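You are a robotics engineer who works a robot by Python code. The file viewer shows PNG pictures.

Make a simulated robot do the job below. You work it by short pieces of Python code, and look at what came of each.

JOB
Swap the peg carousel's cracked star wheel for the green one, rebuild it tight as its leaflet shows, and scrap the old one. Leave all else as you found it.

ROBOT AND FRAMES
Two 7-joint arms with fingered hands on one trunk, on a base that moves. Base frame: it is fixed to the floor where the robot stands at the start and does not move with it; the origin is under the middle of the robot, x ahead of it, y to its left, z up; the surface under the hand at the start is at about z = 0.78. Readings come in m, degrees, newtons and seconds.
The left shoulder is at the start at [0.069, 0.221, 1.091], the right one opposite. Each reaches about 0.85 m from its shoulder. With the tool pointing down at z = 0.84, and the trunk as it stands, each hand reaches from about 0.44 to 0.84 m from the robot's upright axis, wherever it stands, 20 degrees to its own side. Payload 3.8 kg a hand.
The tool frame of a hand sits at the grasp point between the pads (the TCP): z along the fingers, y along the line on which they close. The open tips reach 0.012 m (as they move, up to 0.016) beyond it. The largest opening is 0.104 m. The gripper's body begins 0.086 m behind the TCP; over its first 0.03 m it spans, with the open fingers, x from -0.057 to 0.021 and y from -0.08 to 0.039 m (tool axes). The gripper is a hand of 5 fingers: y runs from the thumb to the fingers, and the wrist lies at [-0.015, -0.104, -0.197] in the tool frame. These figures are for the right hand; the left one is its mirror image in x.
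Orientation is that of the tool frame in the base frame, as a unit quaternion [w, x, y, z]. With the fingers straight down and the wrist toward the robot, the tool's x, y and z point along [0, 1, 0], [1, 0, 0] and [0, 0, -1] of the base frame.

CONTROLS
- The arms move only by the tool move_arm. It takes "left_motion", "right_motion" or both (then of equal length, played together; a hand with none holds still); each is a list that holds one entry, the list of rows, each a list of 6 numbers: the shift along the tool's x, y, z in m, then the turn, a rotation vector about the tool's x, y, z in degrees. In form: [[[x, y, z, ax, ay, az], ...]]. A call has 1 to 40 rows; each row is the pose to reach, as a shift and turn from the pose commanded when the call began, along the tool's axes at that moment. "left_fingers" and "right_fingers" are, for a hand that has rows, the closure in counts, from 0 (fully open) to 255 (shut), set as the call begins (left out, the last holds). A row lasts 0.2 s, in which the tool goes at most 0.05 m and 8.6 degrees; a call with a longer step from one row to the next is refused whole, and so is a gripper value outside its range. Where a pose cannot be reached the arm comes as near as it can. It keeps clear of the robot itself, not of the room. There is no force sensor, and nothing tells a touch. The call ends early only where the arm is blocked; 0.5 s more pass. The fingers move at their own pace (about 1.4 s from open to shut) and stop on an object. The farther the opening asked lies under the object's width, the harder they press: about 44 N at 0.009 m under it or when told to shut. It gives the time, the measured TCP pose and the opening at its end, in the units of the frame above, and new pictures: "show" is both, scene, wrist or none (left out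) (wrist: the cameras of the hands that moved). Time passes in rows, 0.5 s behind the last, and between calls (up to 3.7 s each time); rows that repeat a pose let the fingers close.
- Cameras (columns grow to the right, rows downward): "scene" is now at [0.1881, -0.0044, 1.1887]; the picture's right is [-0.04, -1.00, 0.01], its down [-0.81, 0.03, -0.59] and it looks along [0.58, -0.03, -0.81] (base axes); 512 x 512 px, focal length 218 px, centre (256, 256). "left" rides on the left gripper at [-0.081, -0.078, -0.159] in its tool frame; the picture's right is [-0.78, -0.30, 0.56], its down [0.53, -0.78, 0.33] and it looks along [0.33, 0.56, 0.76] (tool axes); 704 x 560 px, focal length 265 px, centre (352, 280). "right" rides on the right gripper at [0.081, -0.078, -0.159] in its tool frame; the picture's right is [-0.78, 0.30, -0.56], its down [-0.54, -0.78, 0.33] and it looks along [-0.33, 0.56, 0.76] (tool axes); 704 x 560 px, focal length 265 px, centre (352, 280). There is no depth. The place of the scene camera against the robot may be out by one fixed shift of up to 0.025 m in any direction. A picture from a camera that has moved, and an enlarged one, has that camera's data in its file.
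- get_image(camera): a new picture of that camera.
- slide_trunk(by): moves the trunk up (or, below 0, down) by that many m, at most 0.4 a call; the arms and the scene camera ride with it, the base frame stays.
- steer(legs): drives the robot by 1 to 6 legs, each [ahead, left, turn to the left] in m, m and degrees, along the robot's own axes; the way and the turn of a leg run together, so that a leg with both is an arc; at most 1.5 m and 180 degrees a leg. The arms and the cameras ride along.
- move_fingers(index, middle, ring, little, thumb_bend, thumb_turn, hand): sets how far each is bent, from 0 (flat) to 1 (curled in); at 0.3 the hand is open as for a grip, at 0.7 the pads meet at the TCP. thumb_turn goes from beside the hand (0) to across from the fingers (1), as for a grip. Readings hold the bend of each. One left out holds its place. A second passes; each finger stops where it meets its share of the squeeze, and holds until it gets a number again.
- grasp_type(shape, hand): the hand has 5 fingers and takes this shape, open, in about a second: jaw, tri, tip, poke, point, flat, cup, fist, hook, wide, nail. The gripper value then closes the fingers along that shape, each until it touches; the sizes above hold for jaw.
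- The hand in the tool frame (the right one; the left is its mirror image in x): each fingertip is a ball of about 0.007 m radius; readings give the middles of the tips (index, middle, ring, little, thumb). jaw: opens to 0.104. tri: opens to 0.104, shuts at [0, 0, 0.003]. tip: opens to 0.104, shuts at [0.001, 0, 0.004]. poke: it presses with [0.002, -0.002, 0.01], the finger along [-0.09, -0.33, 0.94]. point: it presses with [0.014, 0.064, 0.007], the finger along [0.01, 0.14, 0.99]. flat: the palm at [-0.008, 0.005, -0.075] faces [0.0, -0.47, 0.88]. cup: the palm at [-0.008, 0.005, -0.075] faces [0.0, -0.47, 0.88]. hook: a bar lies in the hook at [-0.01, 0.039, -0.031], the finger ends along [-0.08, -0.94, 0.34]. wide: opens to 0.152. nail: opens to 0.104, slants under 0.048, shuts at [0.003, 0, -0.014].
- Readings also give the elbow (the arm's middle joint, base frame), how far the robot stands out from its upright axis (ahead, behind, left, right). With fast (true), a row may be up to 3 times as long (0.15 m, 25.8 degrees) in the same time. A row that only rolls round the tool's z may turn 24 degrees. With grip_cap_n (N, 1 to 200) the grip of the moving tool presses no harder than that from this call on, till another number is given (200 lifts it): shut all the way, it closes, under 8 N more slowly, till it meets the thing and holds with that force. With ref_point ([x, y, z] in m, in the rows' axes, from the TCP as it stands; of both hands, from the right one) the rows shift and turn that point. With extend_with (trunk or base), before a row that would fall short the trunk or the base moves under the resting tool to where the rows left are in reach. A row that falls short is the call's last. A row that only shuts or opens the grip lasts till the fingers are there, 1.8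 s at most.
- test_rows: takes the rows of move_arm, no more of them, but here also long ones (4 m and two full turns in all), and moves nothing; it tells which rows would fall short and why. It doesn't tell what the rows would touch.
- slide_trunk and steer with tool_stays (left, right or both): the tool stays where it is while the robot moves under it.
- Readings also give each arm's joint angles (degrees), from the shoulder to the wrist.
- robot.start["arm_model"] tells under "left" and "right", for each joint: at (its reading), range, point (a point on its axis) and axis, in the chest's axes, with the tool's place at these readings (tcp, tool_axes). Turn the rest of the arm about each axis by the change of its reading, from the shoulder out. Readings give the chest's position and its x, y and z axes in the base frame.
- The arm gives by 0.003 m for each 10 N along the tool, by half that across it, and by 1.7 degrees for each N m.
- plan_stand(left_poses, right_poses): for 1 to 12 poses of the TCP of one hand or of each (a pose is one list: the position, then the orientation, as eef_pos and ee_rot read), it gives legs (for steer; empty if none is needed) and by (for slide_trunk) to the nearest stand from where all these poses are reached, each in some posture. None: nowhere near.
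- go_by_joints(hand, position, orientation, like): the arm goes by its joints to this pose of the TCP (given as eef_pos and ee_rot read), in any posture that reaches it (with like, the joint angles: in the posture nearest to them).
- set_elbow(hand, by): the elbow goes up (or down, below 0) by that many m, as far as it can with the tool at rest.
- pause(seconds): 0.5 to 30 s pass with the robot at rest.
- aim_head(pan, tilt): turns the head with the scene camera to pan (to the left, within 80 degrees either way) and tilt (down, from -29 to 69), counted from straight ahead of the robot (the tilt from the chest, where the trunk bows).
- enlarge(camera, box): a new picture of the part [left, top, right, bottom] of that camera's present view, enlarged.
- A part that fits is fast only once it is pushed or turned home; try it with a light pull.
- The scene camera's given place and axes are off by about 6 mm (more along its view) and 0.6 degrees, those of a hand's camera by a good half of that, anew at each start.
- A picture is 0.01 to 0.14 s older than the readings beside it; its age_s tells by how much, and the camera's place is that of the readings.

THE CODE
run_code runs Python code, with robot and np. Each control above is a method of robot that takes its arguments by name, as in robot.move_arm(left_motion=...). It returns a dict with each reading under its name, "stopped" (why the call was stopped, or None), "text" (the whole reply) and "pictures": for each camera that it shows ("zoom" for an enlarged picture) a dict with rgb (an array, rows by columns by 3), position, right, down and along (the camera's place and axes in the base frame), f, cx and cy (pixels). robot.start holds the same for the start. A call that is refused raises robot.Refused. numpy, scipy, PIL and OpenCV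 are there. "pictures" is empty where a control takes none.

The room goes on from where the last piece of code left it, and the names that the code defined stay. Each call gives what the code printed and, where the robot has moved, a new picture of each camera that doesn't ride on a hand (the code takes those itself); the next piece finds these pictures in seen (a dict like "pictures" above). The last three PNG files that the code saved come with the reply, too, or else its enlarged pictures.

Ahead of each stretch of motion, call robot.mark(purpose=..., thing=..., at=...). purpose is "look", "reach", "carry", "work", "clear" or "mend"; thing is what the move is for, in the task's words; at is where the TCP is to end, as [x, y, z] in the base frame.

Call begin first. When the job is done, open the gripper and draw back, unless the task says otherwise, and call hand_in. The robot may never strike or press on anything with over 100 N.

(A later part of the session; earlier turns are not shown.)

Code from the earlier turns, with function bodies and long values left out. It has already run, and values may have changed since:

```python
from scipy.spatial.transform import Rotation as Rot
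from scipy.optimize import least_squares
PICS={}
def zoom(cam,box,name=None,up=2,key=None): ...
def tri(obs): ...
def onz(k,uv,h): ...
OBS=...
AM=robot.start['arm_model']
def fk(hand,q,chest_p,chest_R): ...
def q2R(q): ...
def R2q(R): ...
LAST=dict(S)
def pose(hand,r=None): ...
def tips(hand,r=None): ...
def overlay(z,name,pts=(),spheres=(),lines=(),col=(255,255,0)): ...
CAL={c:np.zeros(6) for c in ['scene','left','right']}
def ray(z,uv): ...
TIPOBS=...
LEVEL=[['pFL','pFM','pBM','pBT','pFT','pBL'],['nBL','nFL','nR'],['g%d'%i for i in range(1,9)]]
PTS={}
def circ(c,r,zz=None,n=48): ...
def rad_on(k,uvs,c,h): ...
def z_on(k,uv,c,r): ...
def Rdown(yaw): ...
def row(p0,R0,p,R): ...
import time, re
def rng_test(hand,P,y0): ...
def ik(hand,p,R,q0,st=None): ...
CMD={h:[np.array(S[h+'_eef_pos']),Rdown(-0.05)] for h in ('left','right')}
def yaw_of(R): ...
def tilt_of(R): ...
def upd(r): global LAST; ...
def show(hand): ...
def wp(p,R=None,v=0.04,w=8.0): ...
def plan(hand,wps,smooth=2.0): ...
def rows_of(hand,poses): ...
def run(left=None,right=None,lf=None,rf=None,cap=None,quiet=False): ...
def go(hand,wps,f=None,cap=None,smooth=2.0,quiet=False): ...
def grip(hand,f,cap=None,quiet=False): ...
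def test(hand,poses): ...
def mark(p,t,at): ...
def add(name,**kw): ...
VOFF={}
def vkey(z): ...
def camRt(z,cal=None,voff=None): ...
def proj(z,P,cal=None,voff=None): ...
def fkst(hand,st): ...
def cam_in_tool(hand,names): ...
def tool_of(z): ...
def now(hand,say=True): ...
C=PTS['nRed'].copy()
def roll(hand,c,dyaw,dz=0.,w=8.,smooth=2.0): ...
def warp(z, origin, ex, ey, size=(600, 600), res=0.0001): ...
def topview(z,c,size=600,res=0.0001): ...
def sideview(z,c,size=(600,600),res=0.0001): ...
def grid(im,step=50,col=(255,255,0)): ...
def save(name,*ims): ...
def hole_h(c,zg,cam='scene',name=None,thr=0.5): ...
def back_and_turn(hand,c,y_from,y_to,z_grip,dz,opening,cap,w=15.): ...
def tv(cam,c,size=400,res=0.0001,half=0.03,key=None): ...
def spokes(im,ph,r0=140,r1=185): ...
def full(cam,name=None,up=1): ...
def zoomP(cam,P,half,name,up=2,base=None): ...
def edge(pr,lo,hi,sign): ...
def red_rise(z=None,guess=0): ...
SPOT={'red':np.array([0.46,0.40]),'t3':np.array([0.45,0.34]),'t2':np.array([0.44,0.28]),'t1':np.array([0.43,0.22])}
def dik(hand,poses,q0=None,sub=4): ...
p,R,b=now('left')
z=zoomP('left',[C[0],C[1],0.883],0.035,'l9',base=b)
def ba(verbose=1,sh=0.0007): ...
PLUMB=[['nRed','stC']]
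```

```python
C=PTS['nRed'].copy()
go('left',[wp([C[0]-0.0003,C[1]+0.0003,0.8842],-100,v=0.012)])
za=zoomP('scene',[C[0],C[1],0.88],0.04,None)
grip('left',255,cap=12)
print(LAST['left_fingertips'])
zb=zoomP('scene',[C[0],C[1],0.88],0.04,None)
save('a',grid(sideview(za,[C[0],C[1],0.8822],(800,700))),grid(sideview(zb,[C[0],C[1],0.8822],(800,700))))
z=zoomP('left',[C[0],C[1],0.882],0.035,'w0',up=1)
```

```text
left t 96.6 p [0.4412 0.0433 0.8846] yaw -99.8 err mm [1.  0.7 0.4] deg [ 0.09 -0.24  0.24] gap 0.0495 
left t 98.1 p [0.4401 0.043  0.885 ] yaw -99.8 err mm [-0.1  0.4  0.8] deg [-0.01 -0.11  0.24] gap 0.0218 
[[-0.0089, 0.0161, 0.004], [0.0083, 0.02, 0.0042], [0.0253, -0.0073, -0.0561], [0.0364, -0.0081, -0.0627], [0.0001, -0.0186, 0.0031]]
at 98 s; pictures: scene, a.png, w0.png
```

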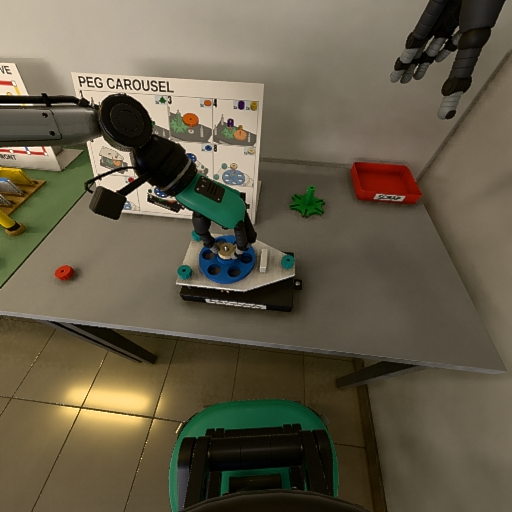

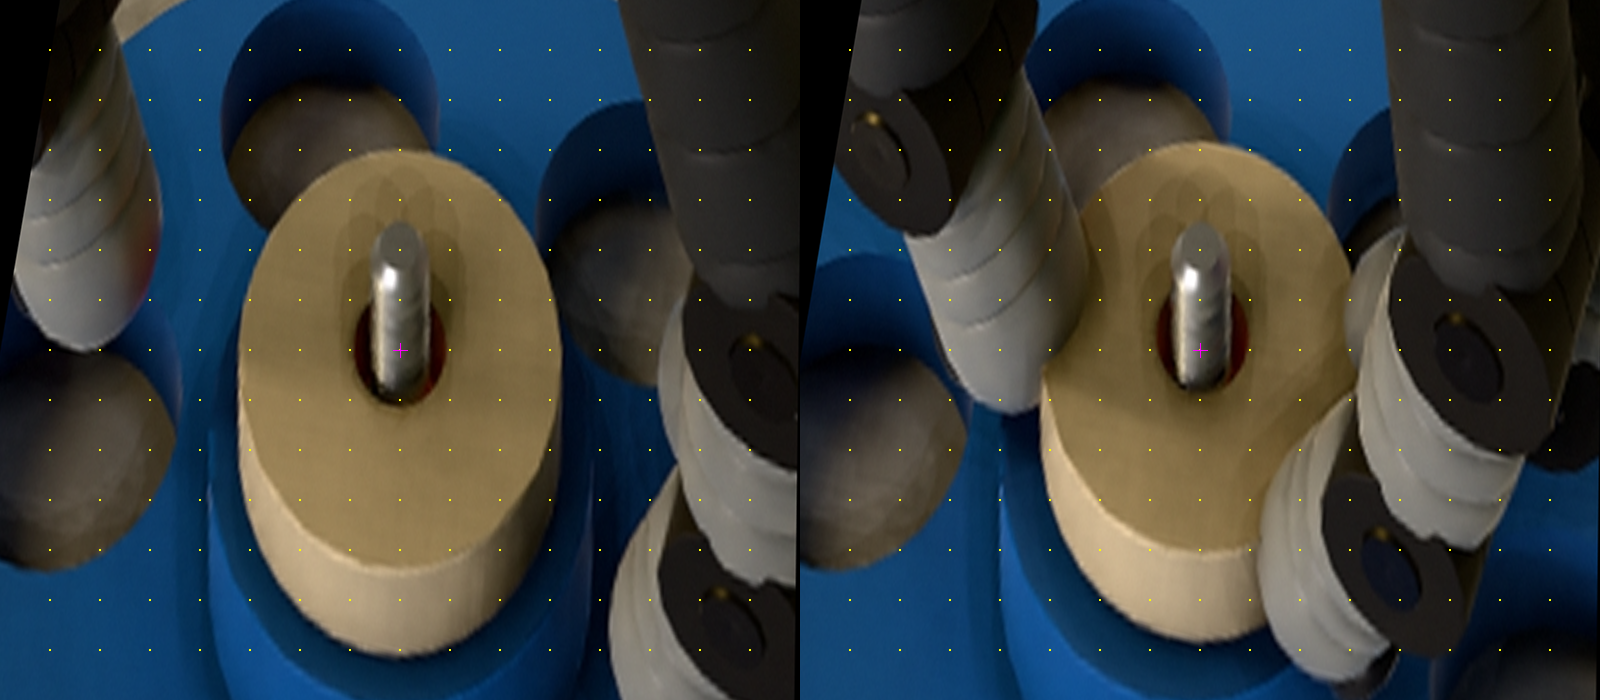

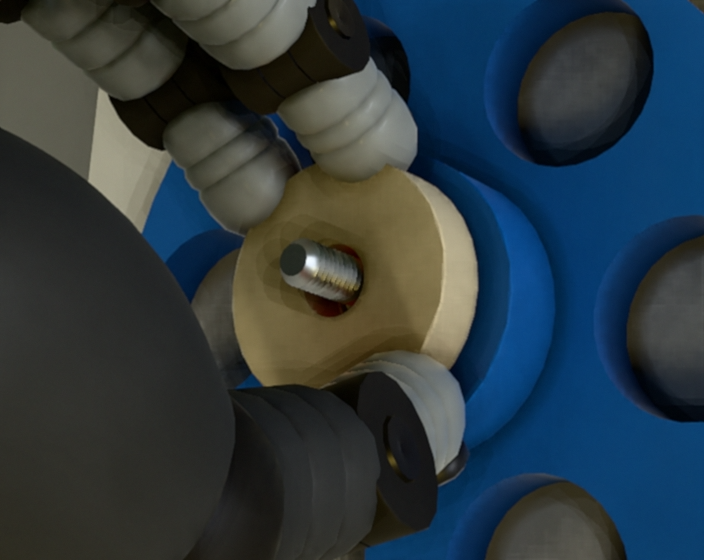

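```python
SPOT['washer']=np.array([0.468,0.458])
mark('carry','washer',[0.468,0.458,0.791])
PICK={'washer':tuple(CMD['left'])}
p0=CMD['left'][0].copy()
go('left',[wp(p0+[0,0,0.026],None,v=0.008)],smooth=1.5)
print(LAST['left_fingertips'])
zb=zoomP('scene',[C[0],C[1],0.895],0.04,'s9')
z=zoomP('left',[C[0],C[1],0.908],0.035,'w1',up=1)
```

```text
left t 99.5 p [0.4411 0.0423 0.9102] yaw -99.9 err mm [ 0.9 -0.3  0. ] deg [ 0.21 -0.25  0.13] gap 0.0199 
[[-0.0091, 0.0138, 0.0038], [0.0095, 0.0184, 0.0043], [0.0252, -0.0054, -0.0653], [0.0383, -0.006, -0.0701], [0.0, -0.0188, 0.0018]]
at 100 s; pictures: scene, s9.png, w1.png
```

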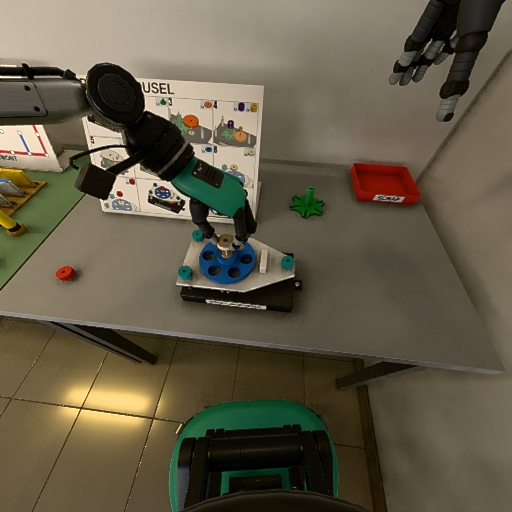

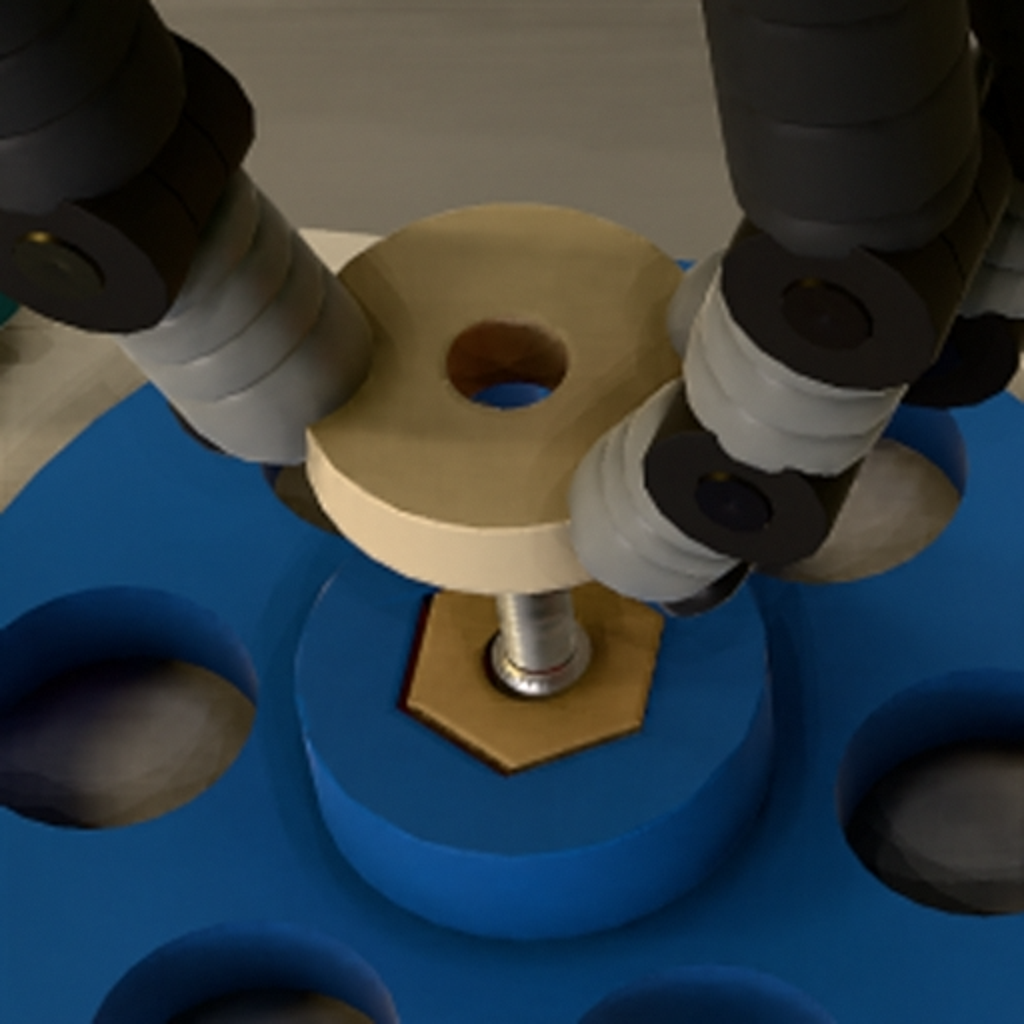

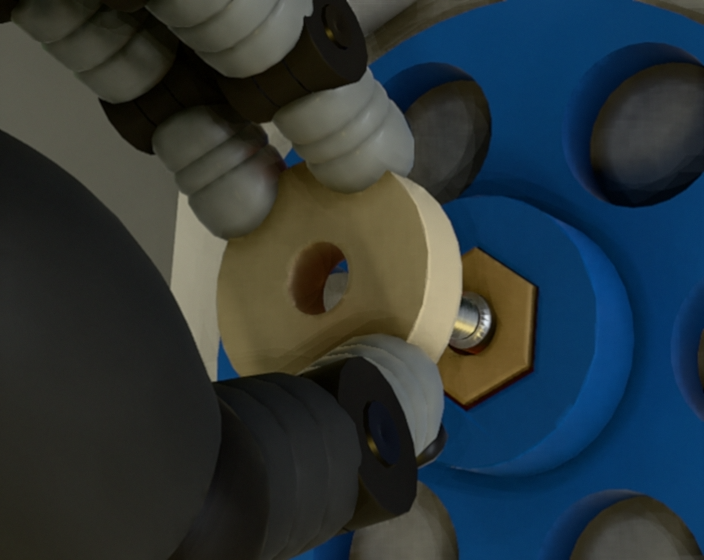

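```python
s=SPOT['washer']; ZT=0.781
p0=CMD['left'][0].copy()
P=plan('left',[wp([0.445,0.10,0.93],-92),wp([0.465,0.40,0.87],-30),wp([s[0],s[1],0.825],-20),wp([s[0],s[1],0.797],-20,v=0.012),wp([s[0],s[1],0.7915],-20,v=0.004)])
test('left',P)
run(left=P)
z=zoomP('scene',[s[0],s[1],0.79],0.05,None)
save('a',grid(sideview(z,[s[0],s[1],0.789],(800,600))))
z=zoomP('left',[s[0],s[1],0.789],0.035,'b',up=1)
```

```text
every row is in reach
left t 103.5 p [0.4668 0.4586 0.7921] yaw -20.0 err mm [-1.2  0.6  0.6] deg [-0.07  0.09 -0.04] gap 0.0203
at 104 s; pictures: scene, a.png, b.png
```

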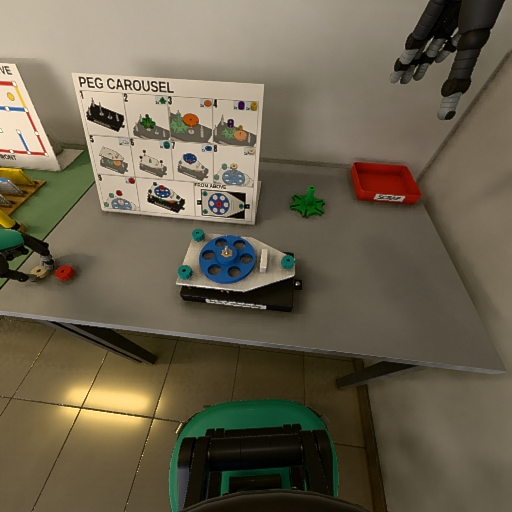

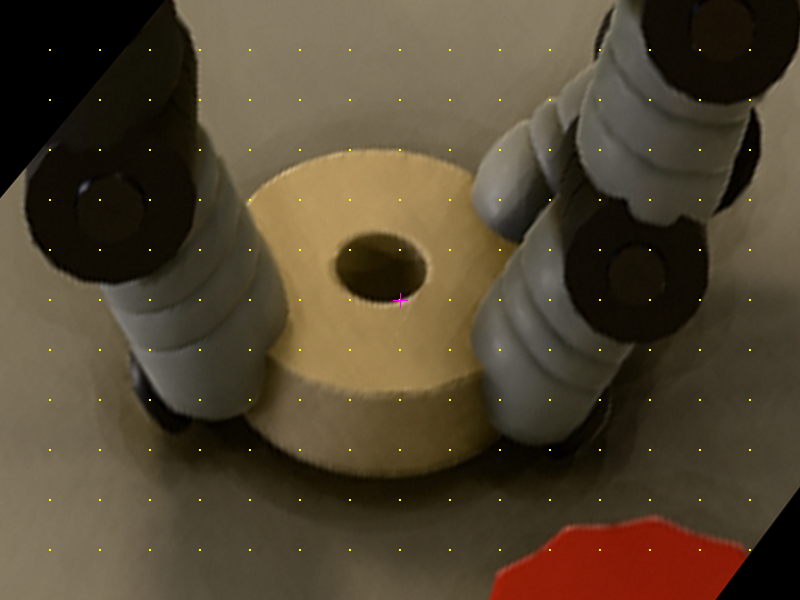

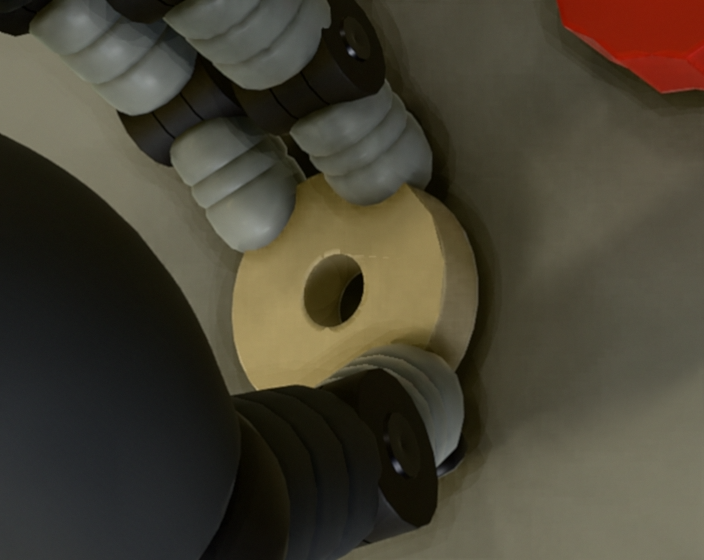

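```python
PUT={'washer':tuple(CMD['left'])}
mark('clear','washer',[s[0],s[1],0.83])
grip('left',118,quiet=True)
mark('reach','blue disc',[C[0],C[1],0.8735])
go('left',[wp([s[0],s[1],0.83],-20,v=0.025),wp([0.455,0.25,0.92],-62),wp([C[0],C[1]+0.015,0.93],-100),wp([C[0]+0.0003,C[1],0.905],-100,v=0.02),wp([C[0]+0.0003,C[1],0.8735],-100,v=0.012)])
z=zoomP('scene',[s[0],s[1]-0.02,0.79],0.06,None); PICS['s_wash']=z
save('a',grid(sideview(z,[s[0],s[1],0.789],(800,600))))
za=zoomP('scene',[C[0],C[1],0.865],0.06,'s10')
z=zoomP('left',[C[0],C[1],0.865],0.06,'b0')
```

```text
left t 109.3 p [0.441  0.0414 0.8747] yaw -99.9 err mm [ 0.2 -0.9  1.2] deg [0.12 0.1  0.13] gap 0.0564
at 109 s; pictures: scene, a.png, s10.png, b0.png
```

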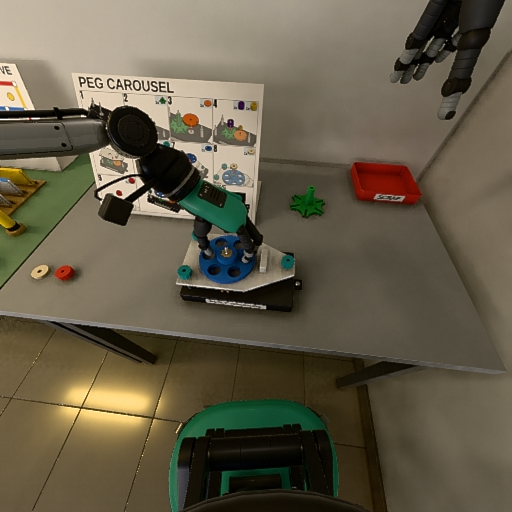

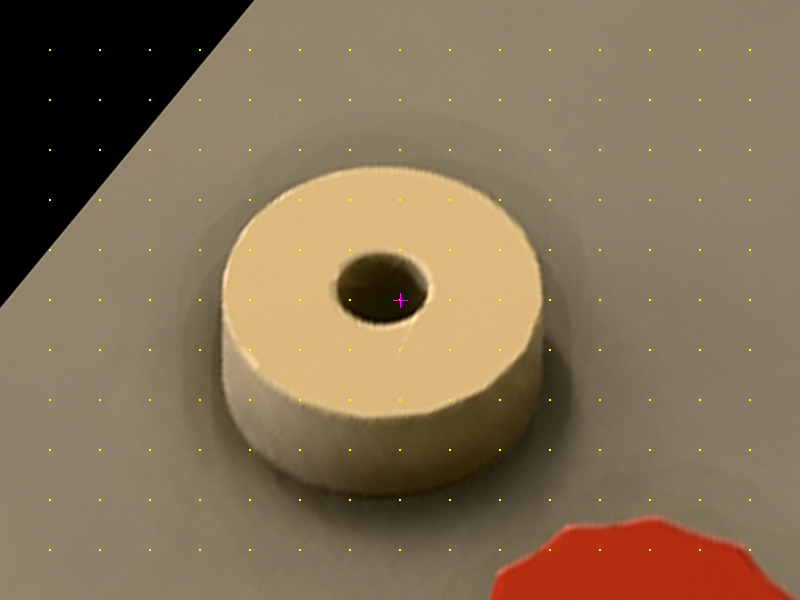

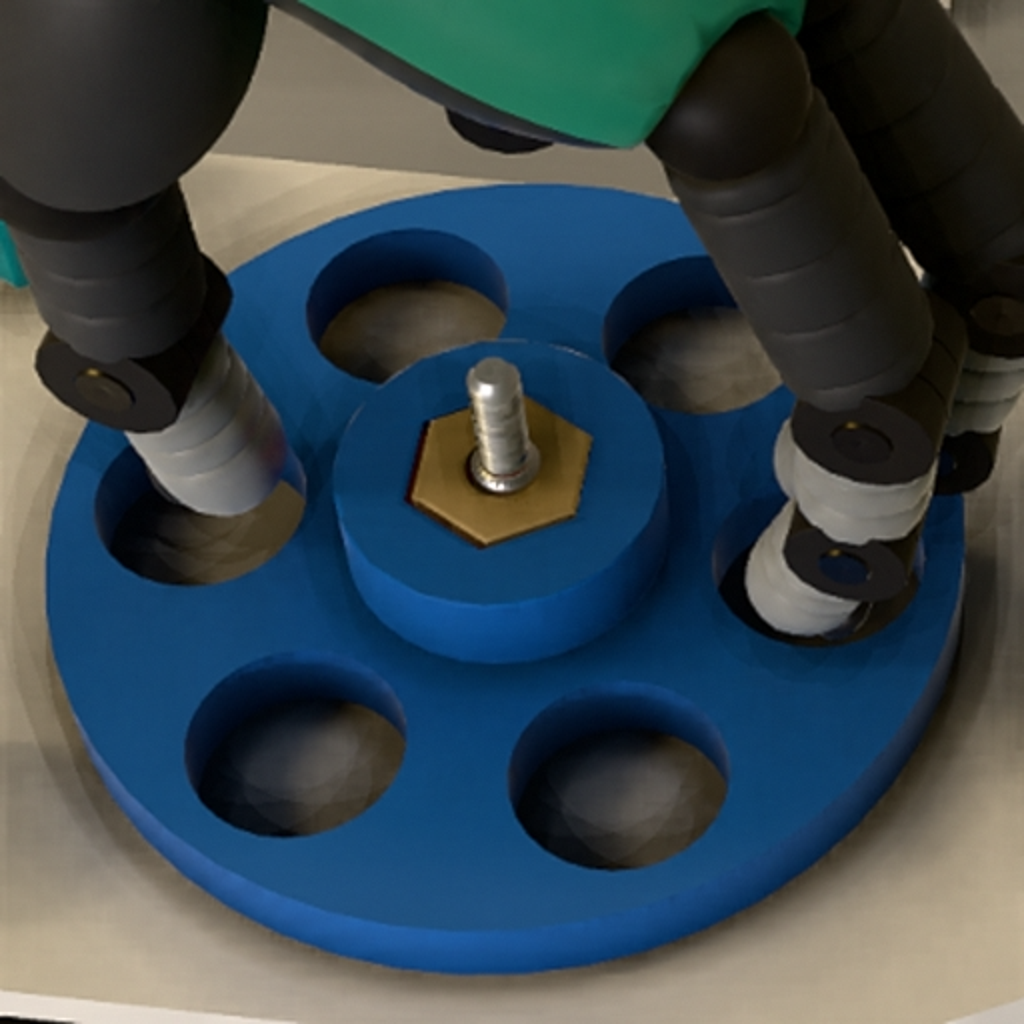

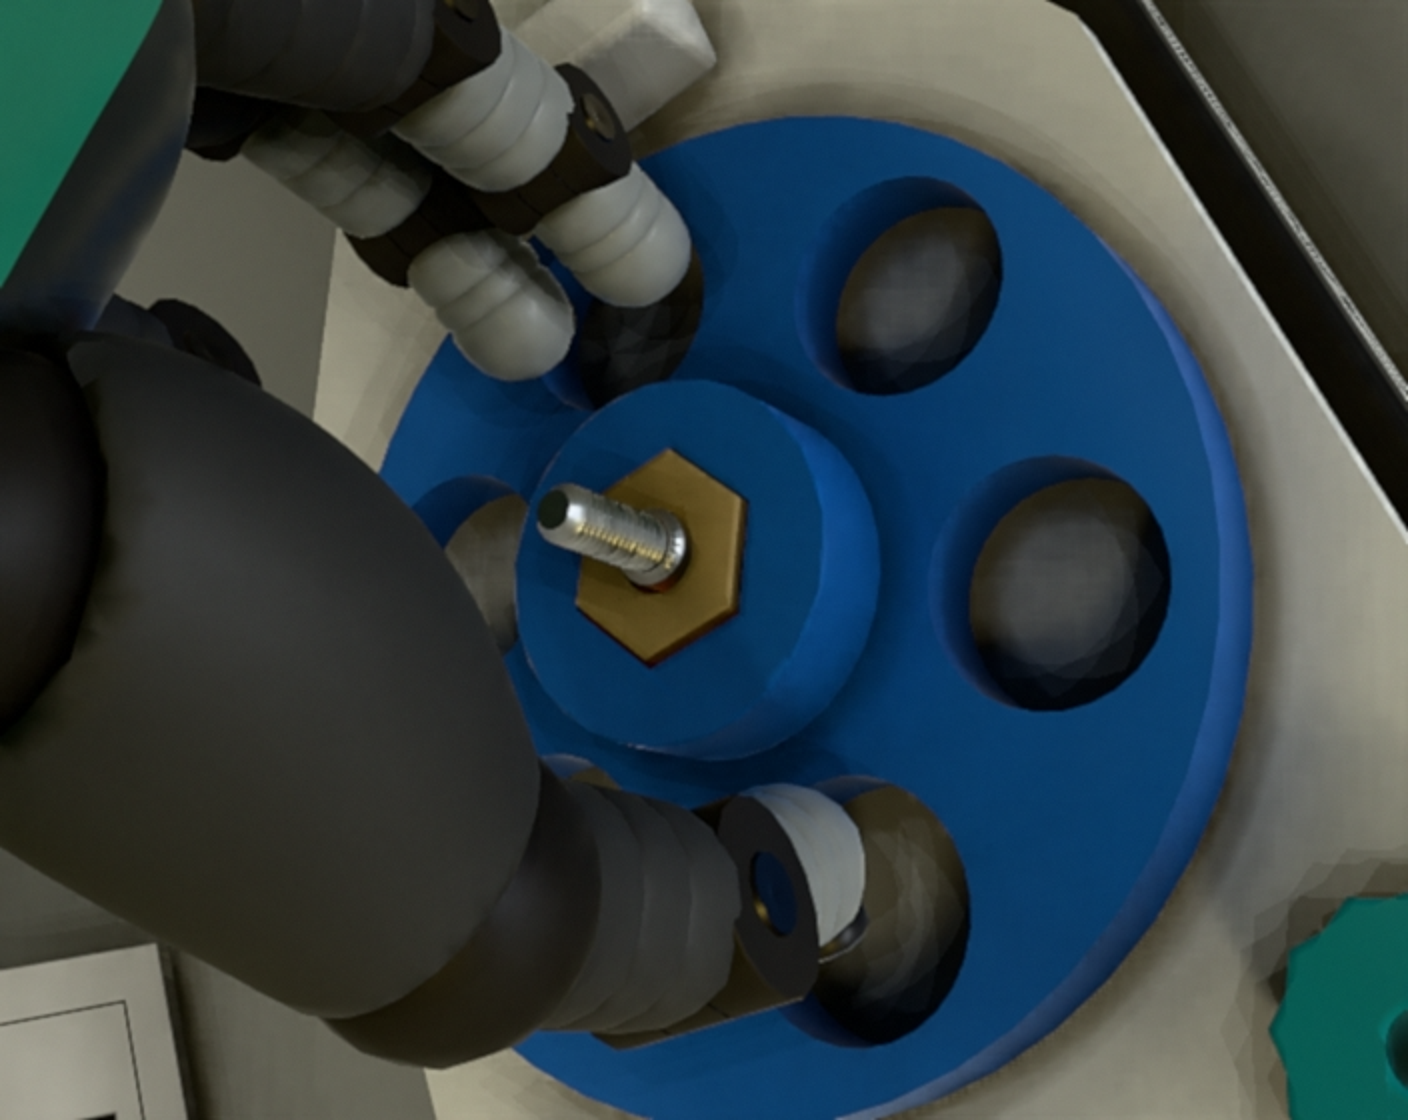

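```python
add('b0',stC=(552,509)); add('s10',stC=(493,371))
grip('left',255,cap=15)
PICK['blue']=tuple(CMD['left'])
print(LAST['left_fingertips'])
z=zoomP('left',[C[0],C[1],0.865],0.06,None); PICS['b1']=z
SPOT['blue']=np.array([0.425,-0.21])
mark('carry','blue disc',[0.425,-0.21,0.80])
p0=CMD['left'][0].copy()
go('left',[wp(p0+[0,0,0.024],None,v=0.006),wp(p0+[0,0,0.052],None,v=0.012)],smooth=1.5)
print(LAST['left_fingertips'])
za=zoomP('scene',[C[0],C[1],0.90],0.07,'s11')
z=zoomP('left',[C[0],C[1],0.917],0.06,'b2',up=1)
```

```text
left t 110.8 p [0.4413 0.0414 0.8751] yaw -99.9 err mm [ 0.5 -0.9  1.6] deg [ 0.11 -0.01  0.13] gap 0.0291 
[[-0.0088, 0.0178, 0.0028], [0.0086, 0.0204, 0.0027], [0.0255, -0.0073, -0.0553], [0.0353, -0.0082, -0.0627], [0.0002, -0.0223, 0.0022]]
left t 112.8 p [0.4397 0.0418 0.926 ] yaw -100.0 err mm [-1.1 -0.5  0.5] deg [0.01 0.11 0.02] gap 0.025 
[[-0.0087, 0.0182, 0.0038], [0.0094, 0.0186, 0.0041], [0.0244, -0.0052, -0.0646], [0.0381, -0.0049, -0.0714], [-0.0005, -0.0211, 0.0026]]
at 113 s; pictures: scene, s11.png, b2.png
```

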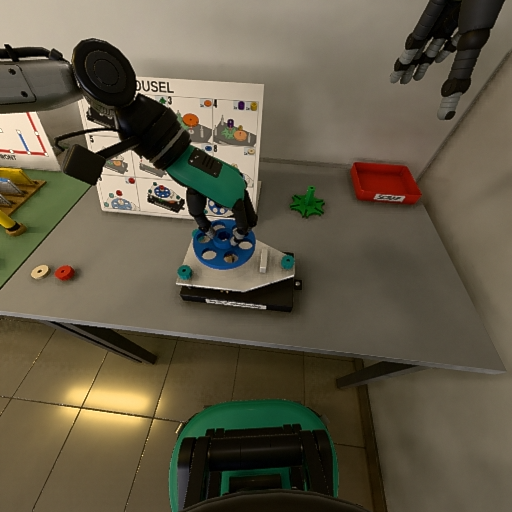

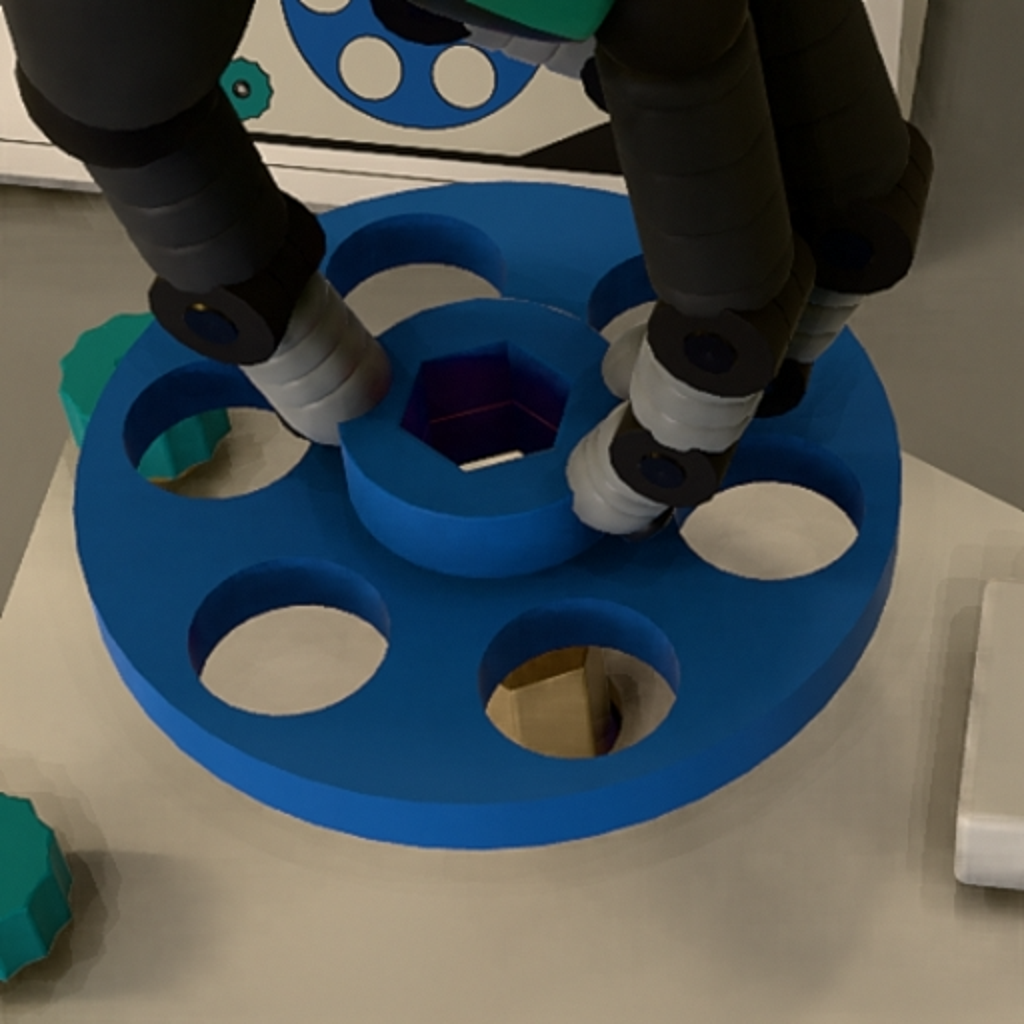

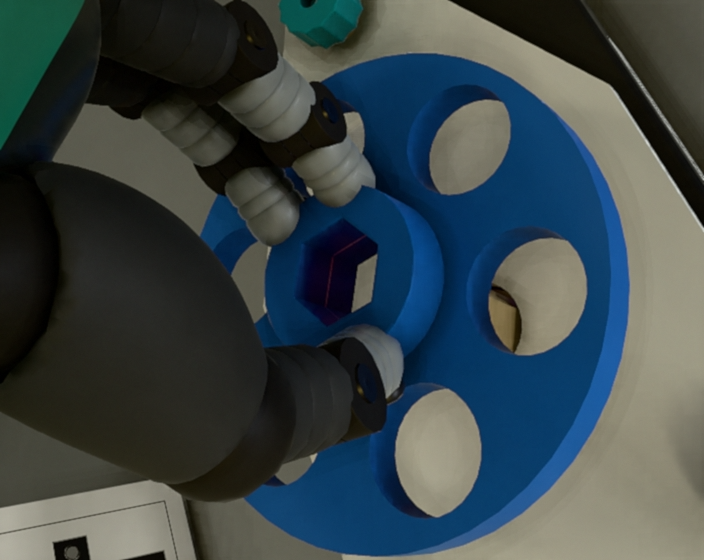

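```python
s=SPOT['blue']
P=plan('left',[wp([0.437,-0.03,0.932],-100),wp([s[0],s[1]+0.01,0.92],-100),wp([s[0],s[1],0.87],-100,v=0.03),wp([s[0],s[1],0.808],-100,v=0.022),wp([s[0],s[1],0.8005],-100,v=0.005)])
test('left',P)
run(left=P); print(LAST['left_joint angles'])
z=zoomP('scene',[s[0],s[1],0.79],0.07,None); za=z
z=zoomP('left',[s[0],s[1],0.79],0.06,'b',up=1)
save('a',grid(sideview(za,[s[0],s[1],0.79],(700,900),res=0.0002)))
```

```text
every row is in reach
left t 116.1 p [ 0.4246 -0.2095  0.8026] yaw -99.9 err mm [-0.4  0.5  2.1] deg [-0.24 -0.09  0.13] gap 0.0268 
[106.8, -1.2, -110.9, 78.5, 121.6, -37.8, -36.3]
at 116 s; pictures: scene, b.png, a.png
```

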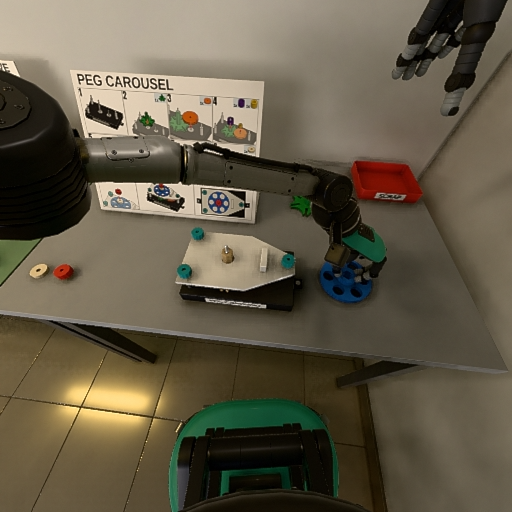

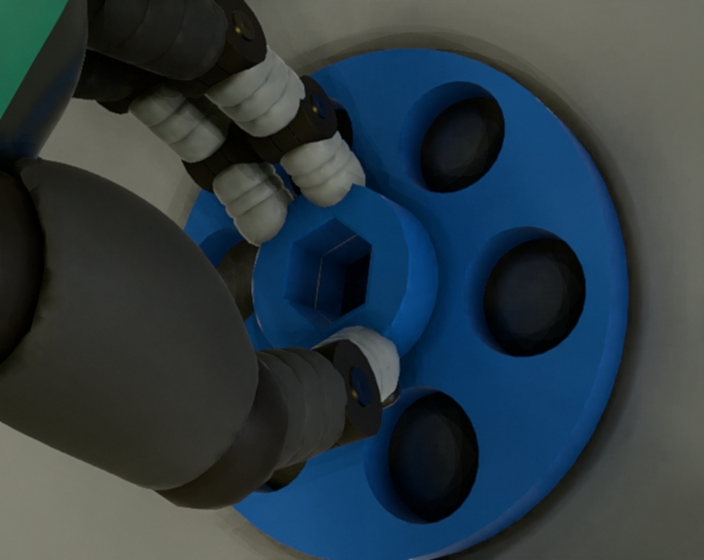

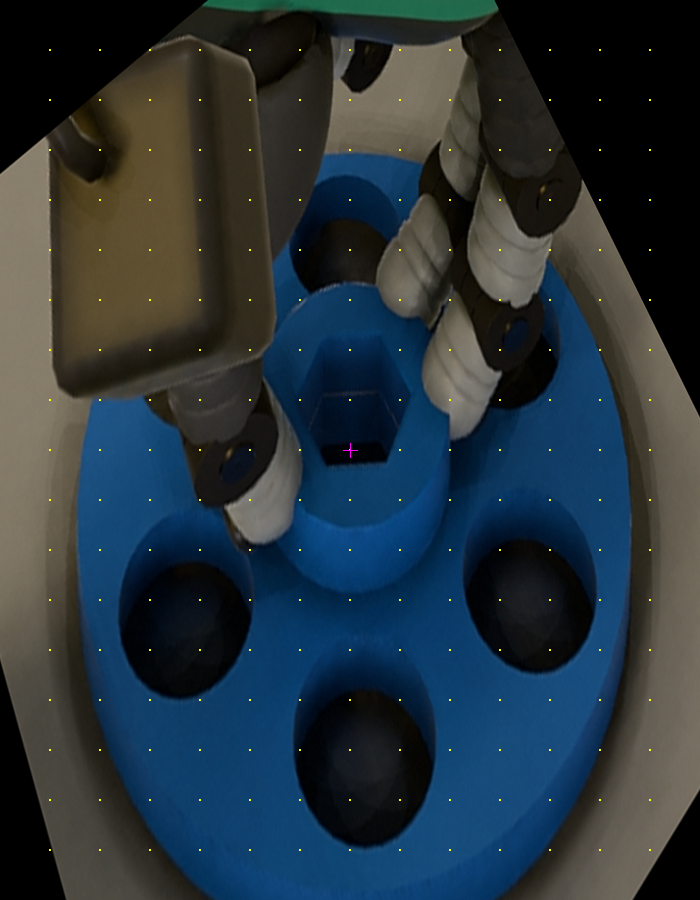

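```python
PUT['blue']=tuple(CMD['left'])
mark('clear','blue disc',[s[0],s[1],0.85])
grip('left',118,quiet=True)
N=PTS['nR'].copy()
def at_tool(c,yaw,z,off=(0.001,0.0)):
    R=Rdown(yaw); p=np.array([c[0],c[1],z])-R@np.array([off[0],off[1],0]); return p
mark('reach','right teal nut',at_tool(N,-150,0.8678))
go('left',[wp([s[0],s[1],0.83],-100,v=0.02)],smooth=1.0,quiet=True)
go('left',[wp([s[0],s[1]+0.01,0.89],-112),wp(at_tool(N,-150,0.905),-150),wp(at_tool(N,-150,0.89),-150,v=0.012)],f=166)
z=zoomP('scene',[s[0],s[1],0.79],0.07,None); PICS['s_blue']=z
save('a',grid(topview(z,[s[0],s[1],0.801],700,0.0002)))
z=zoomP('left',N,0.06,'l10')
overlay(z,'l10',pts=[N,PTS['pFT'],PTS['pBT']],lines=[circ(N,0.0125)])
print(LAST['left_fingertips'],LAST['left_joint angles'])
```

```text
left t 120.9 p [ 0.4235 -0.0691  0.891 ] yaw -149.8 err mm [1.4 1.6 1. ] deg [ 0.04 -0.16  0.16] gap 0.0366 
[[-0.0087, 0.025, 0.0044], [0.0087, 0.025, 0.0039], [0.0255, -0.0067, -0.0552], [0.036, -0.0085, -0.0618], [0.0003, -0.0258, 0.0028]] [106.0, 12.7, -95.6, 78.9, 131.8, -83.2, -87.6]
at 121 s; pictures: scene, a.png, l10.png
```

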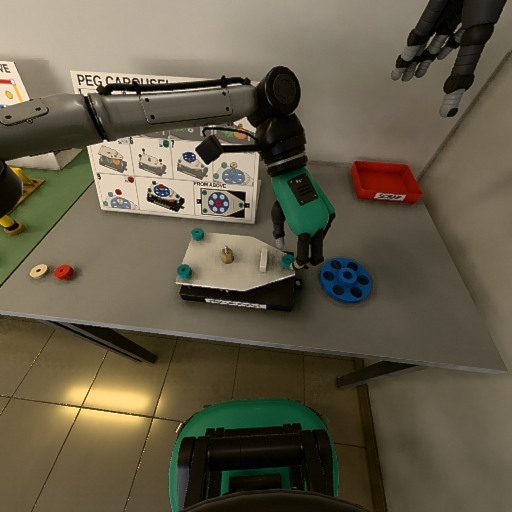

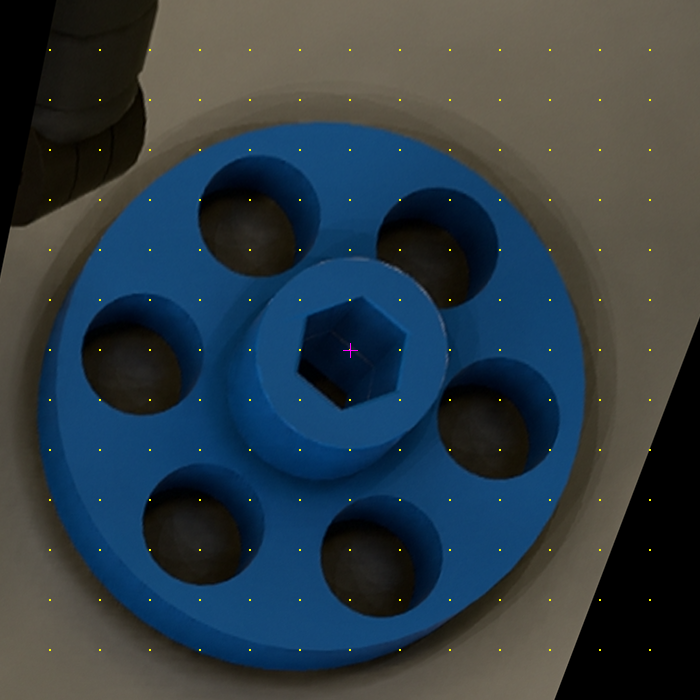

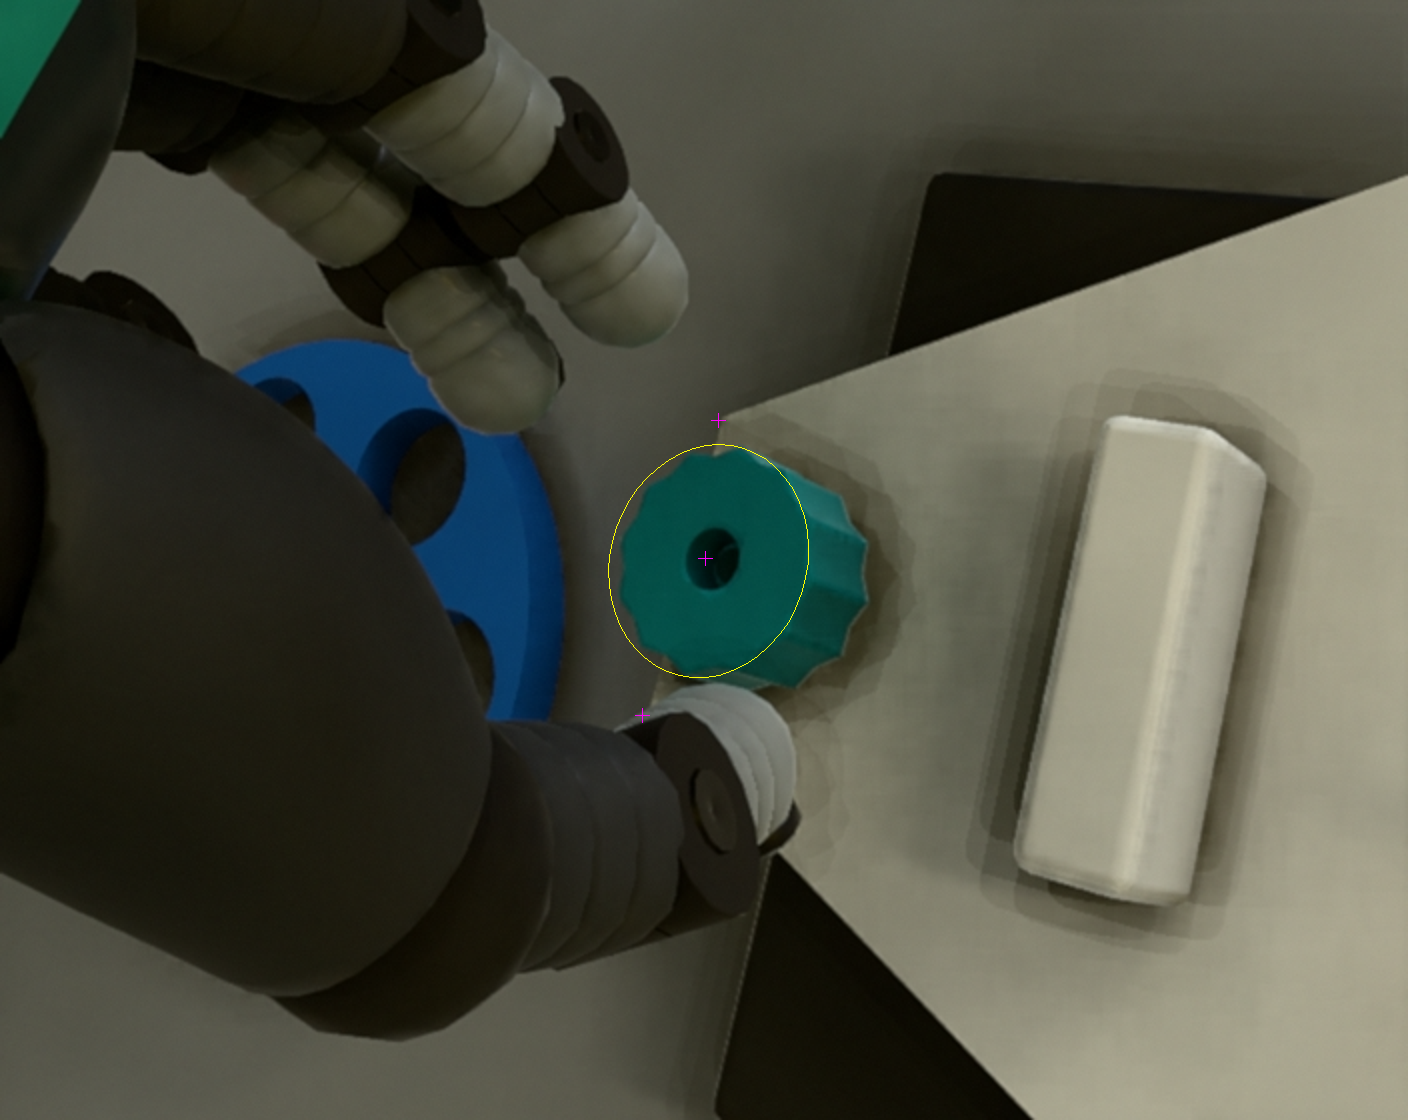

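```python
add('l10',nR=(713,559),pFT=(723,419))
go('left',[wp(at_tool(N,-150,0.8678),-150,v=0.012)],quiet=True)
mark('work','right teal nut',at_tool(N,30,0.8688))
grip('left',255,cap=28)
za=zoomP('left',N,0.03,None)
P=roll('left',N,180,0.001,w=12.); test('left',P)
run(left=P); print(LAST['left_joint angles'],LAST['left_fingertips'])
zb=zoomP('left',N,0.03,None)
save('a',za['rgb'],zb['rgb'])
zs=zoomP('scene',N-[0,0,0.005],0.04,None)
save('b',grid(sideview(PICS['s4'],N-[0,0,0.01],(500,800))),grid(sideview(zs,N-[0,0,0.01],(500,800))))
```

```text
left t 123.4 p [ 0.4218 -0.0716  0.8678] yaw -149.8 err mm [-0.3 -0.9  0. ] deg [ 0.04 -0.16  0.16] gap 0.0188 
every row is in reach
left t 127.3 p [ 0.4209 -0.067   0.8691] yaw 30.1 err mm [-2.2  5.4  0.3] deg [ 0.45 -0.13  0.1 ] gap 0.0122 
[125.2, -0.5, -110.7, 106.6, 80.4, -90.3, 134.9] [[-0.0104, 0.014, 0.0039], [0.0103, 0.0103, 0.003], [0.0243, -0.0047, -0.0654], [0.037, -0.0064, -0.0703], [-0.0087, -0.0167, 0.0022]]
at 127 s; pictures: scene, a.png, b.png
```

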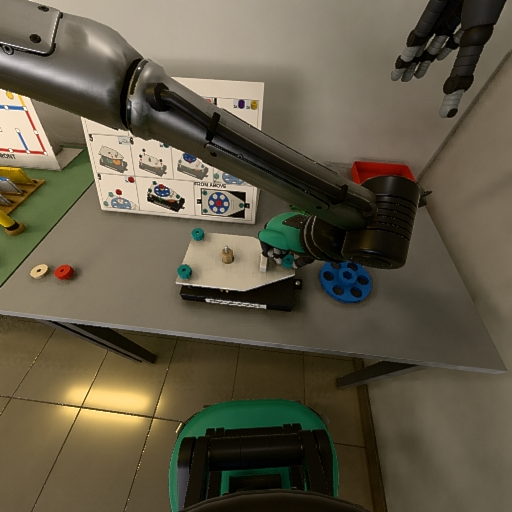

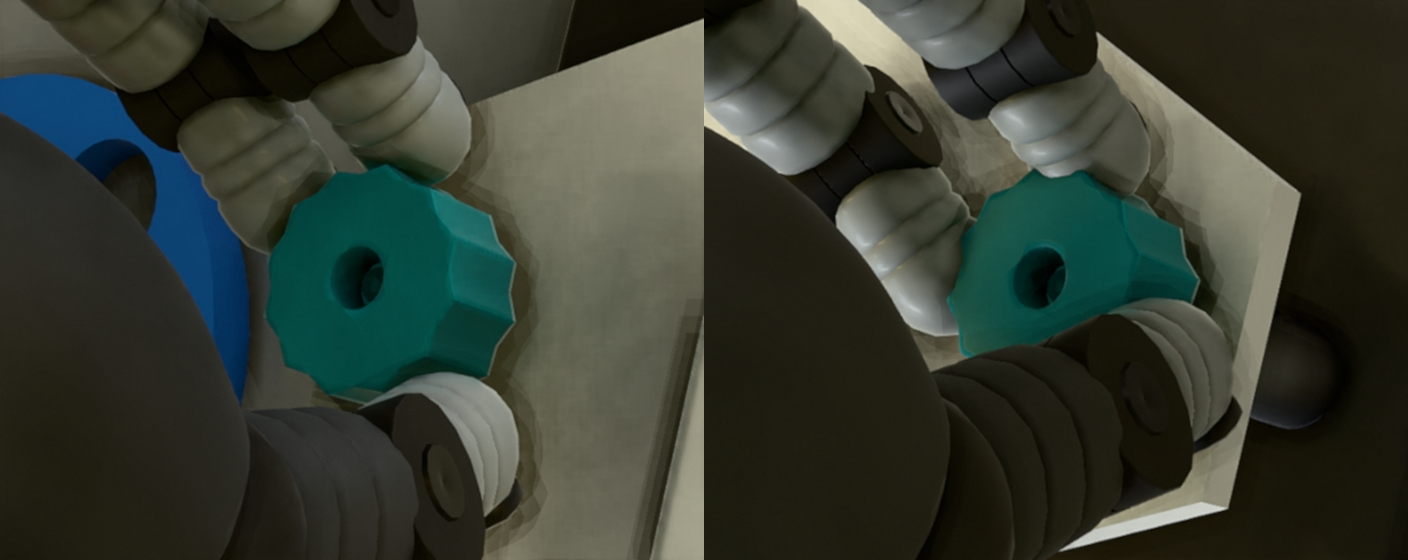

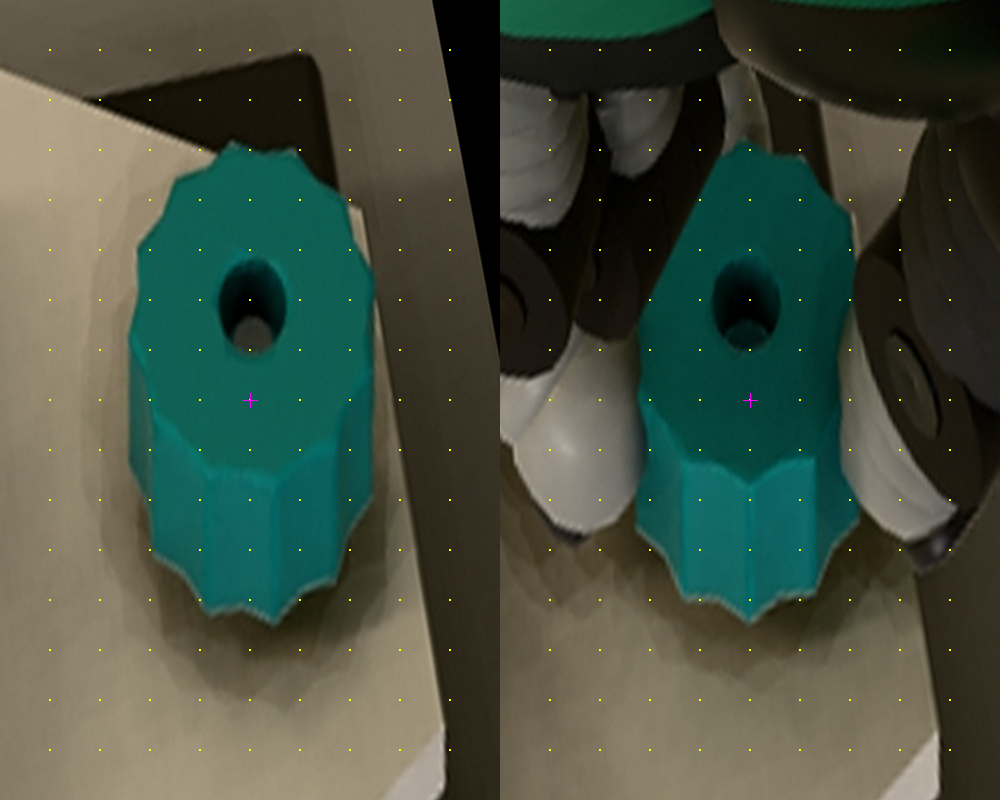

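```python
print(LAST['text'])
now('left')
grip('left',166)
now('left'); print(LAST['left_joint angles'],LAST['left_elbow'],LAST['left_fingertips'])
```

```text
time_s: 127.3
left_eef_pos: [0.4209, -0.067, 0.8691]
left_ee_rot: [-0.001, 0.499, 0.866, 0.004]
left_finger_gap: 0.0122
left_shape: tri
left_bend: [0.64, 0.68, 1.0, 1.0, 0.62, 0.97]
left_fingertips: [[-0.0104, 0.014, 0.0039], [0.0103, 0.0103, 0.003], [0.0243, -0.0047, -0.0654], [0.037, -0.0064, -0.0703], [-0.0087, -0.0167, 0.0022]]
left_joint angles: [125.2, -0.5, -110.7, 106.6, 80.4, -90.3, 134.9]
left_elbow: [0.3405, 0.1934, 1.1986]
right_eef_pos: [0.5113, -0.215, 1.1084]
right_ee_rot: [0.001, 0.708, 0.707, 0.0]
right_finger_gap: 0.1037
right_shape: jaw
right_bend: [0.3, 0.3, 0.3, 0.3, 0.3, 0.97]
right_fingertips: [[0.0056, 0.058, 0.0029], [-0.011, 0.0589, 0.0033], [-0.0282, 0.0594, 0.0002], [-0.0434, 0.0565, -0.0189], [-0.0006, -0.0592, 0.0022]]
right_joint angles: [93.2, 50.2, -40.8, 111.0, -112.8, 108.9, -135.3]
right_elbow: [0.2719, -0.4327, 1.0834]
left joints allow a turn about the tool's z of: [90.0, -60.0]
trunk travel left (down, up): [-0.175, 0.281]
robot x, y, heading: [-0.001, 0.0017, -0.1]
stands out: [0.588, 0.325, 0.293, 0.512]
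chest position: [0.0296, 0.0015, 1.099]
chest axes: [[0.9787, 0.0002, -0.2053], [-0.0004, 1.0, -0.001], [0.2053, 0.0011, 0.9787]]
head pan, tilt: [-2.4, 42.3]
  cam pose [ 0.4219 -0.0693  0.8678] yaw 30.03 err [-1.2  3.2 -1. ] [ 0.3  -0.12  0.03]
left t 129.0 p [ 0.4222 -0.0717  0.8696] yaw 30.1 err mm [-0.9  0.7  0.8] deg [-0.04  0.16  0.1 ] gap 0.0362 
  cam pose [ 0.4223 -0.073   0.8706] yaw 29.89 err [-0.7 -0.6  1.8] [ 0.01  0.22 -0.11]
[125.1, -0.5, -110.4, 106.1, 80.5, -90.1, 134.5] [0.3425, 0.1934, 1.1987] [[-0.0092, 0.0251, 0.0036], [0.0086, 0.0254, 0.004], [0.0252, -0.0071, -0.0558], [0.0367, -0.0083, -0.0627], [0.0001, -0.0259, 0.0024]]
at 129 s; pictures: scene
```

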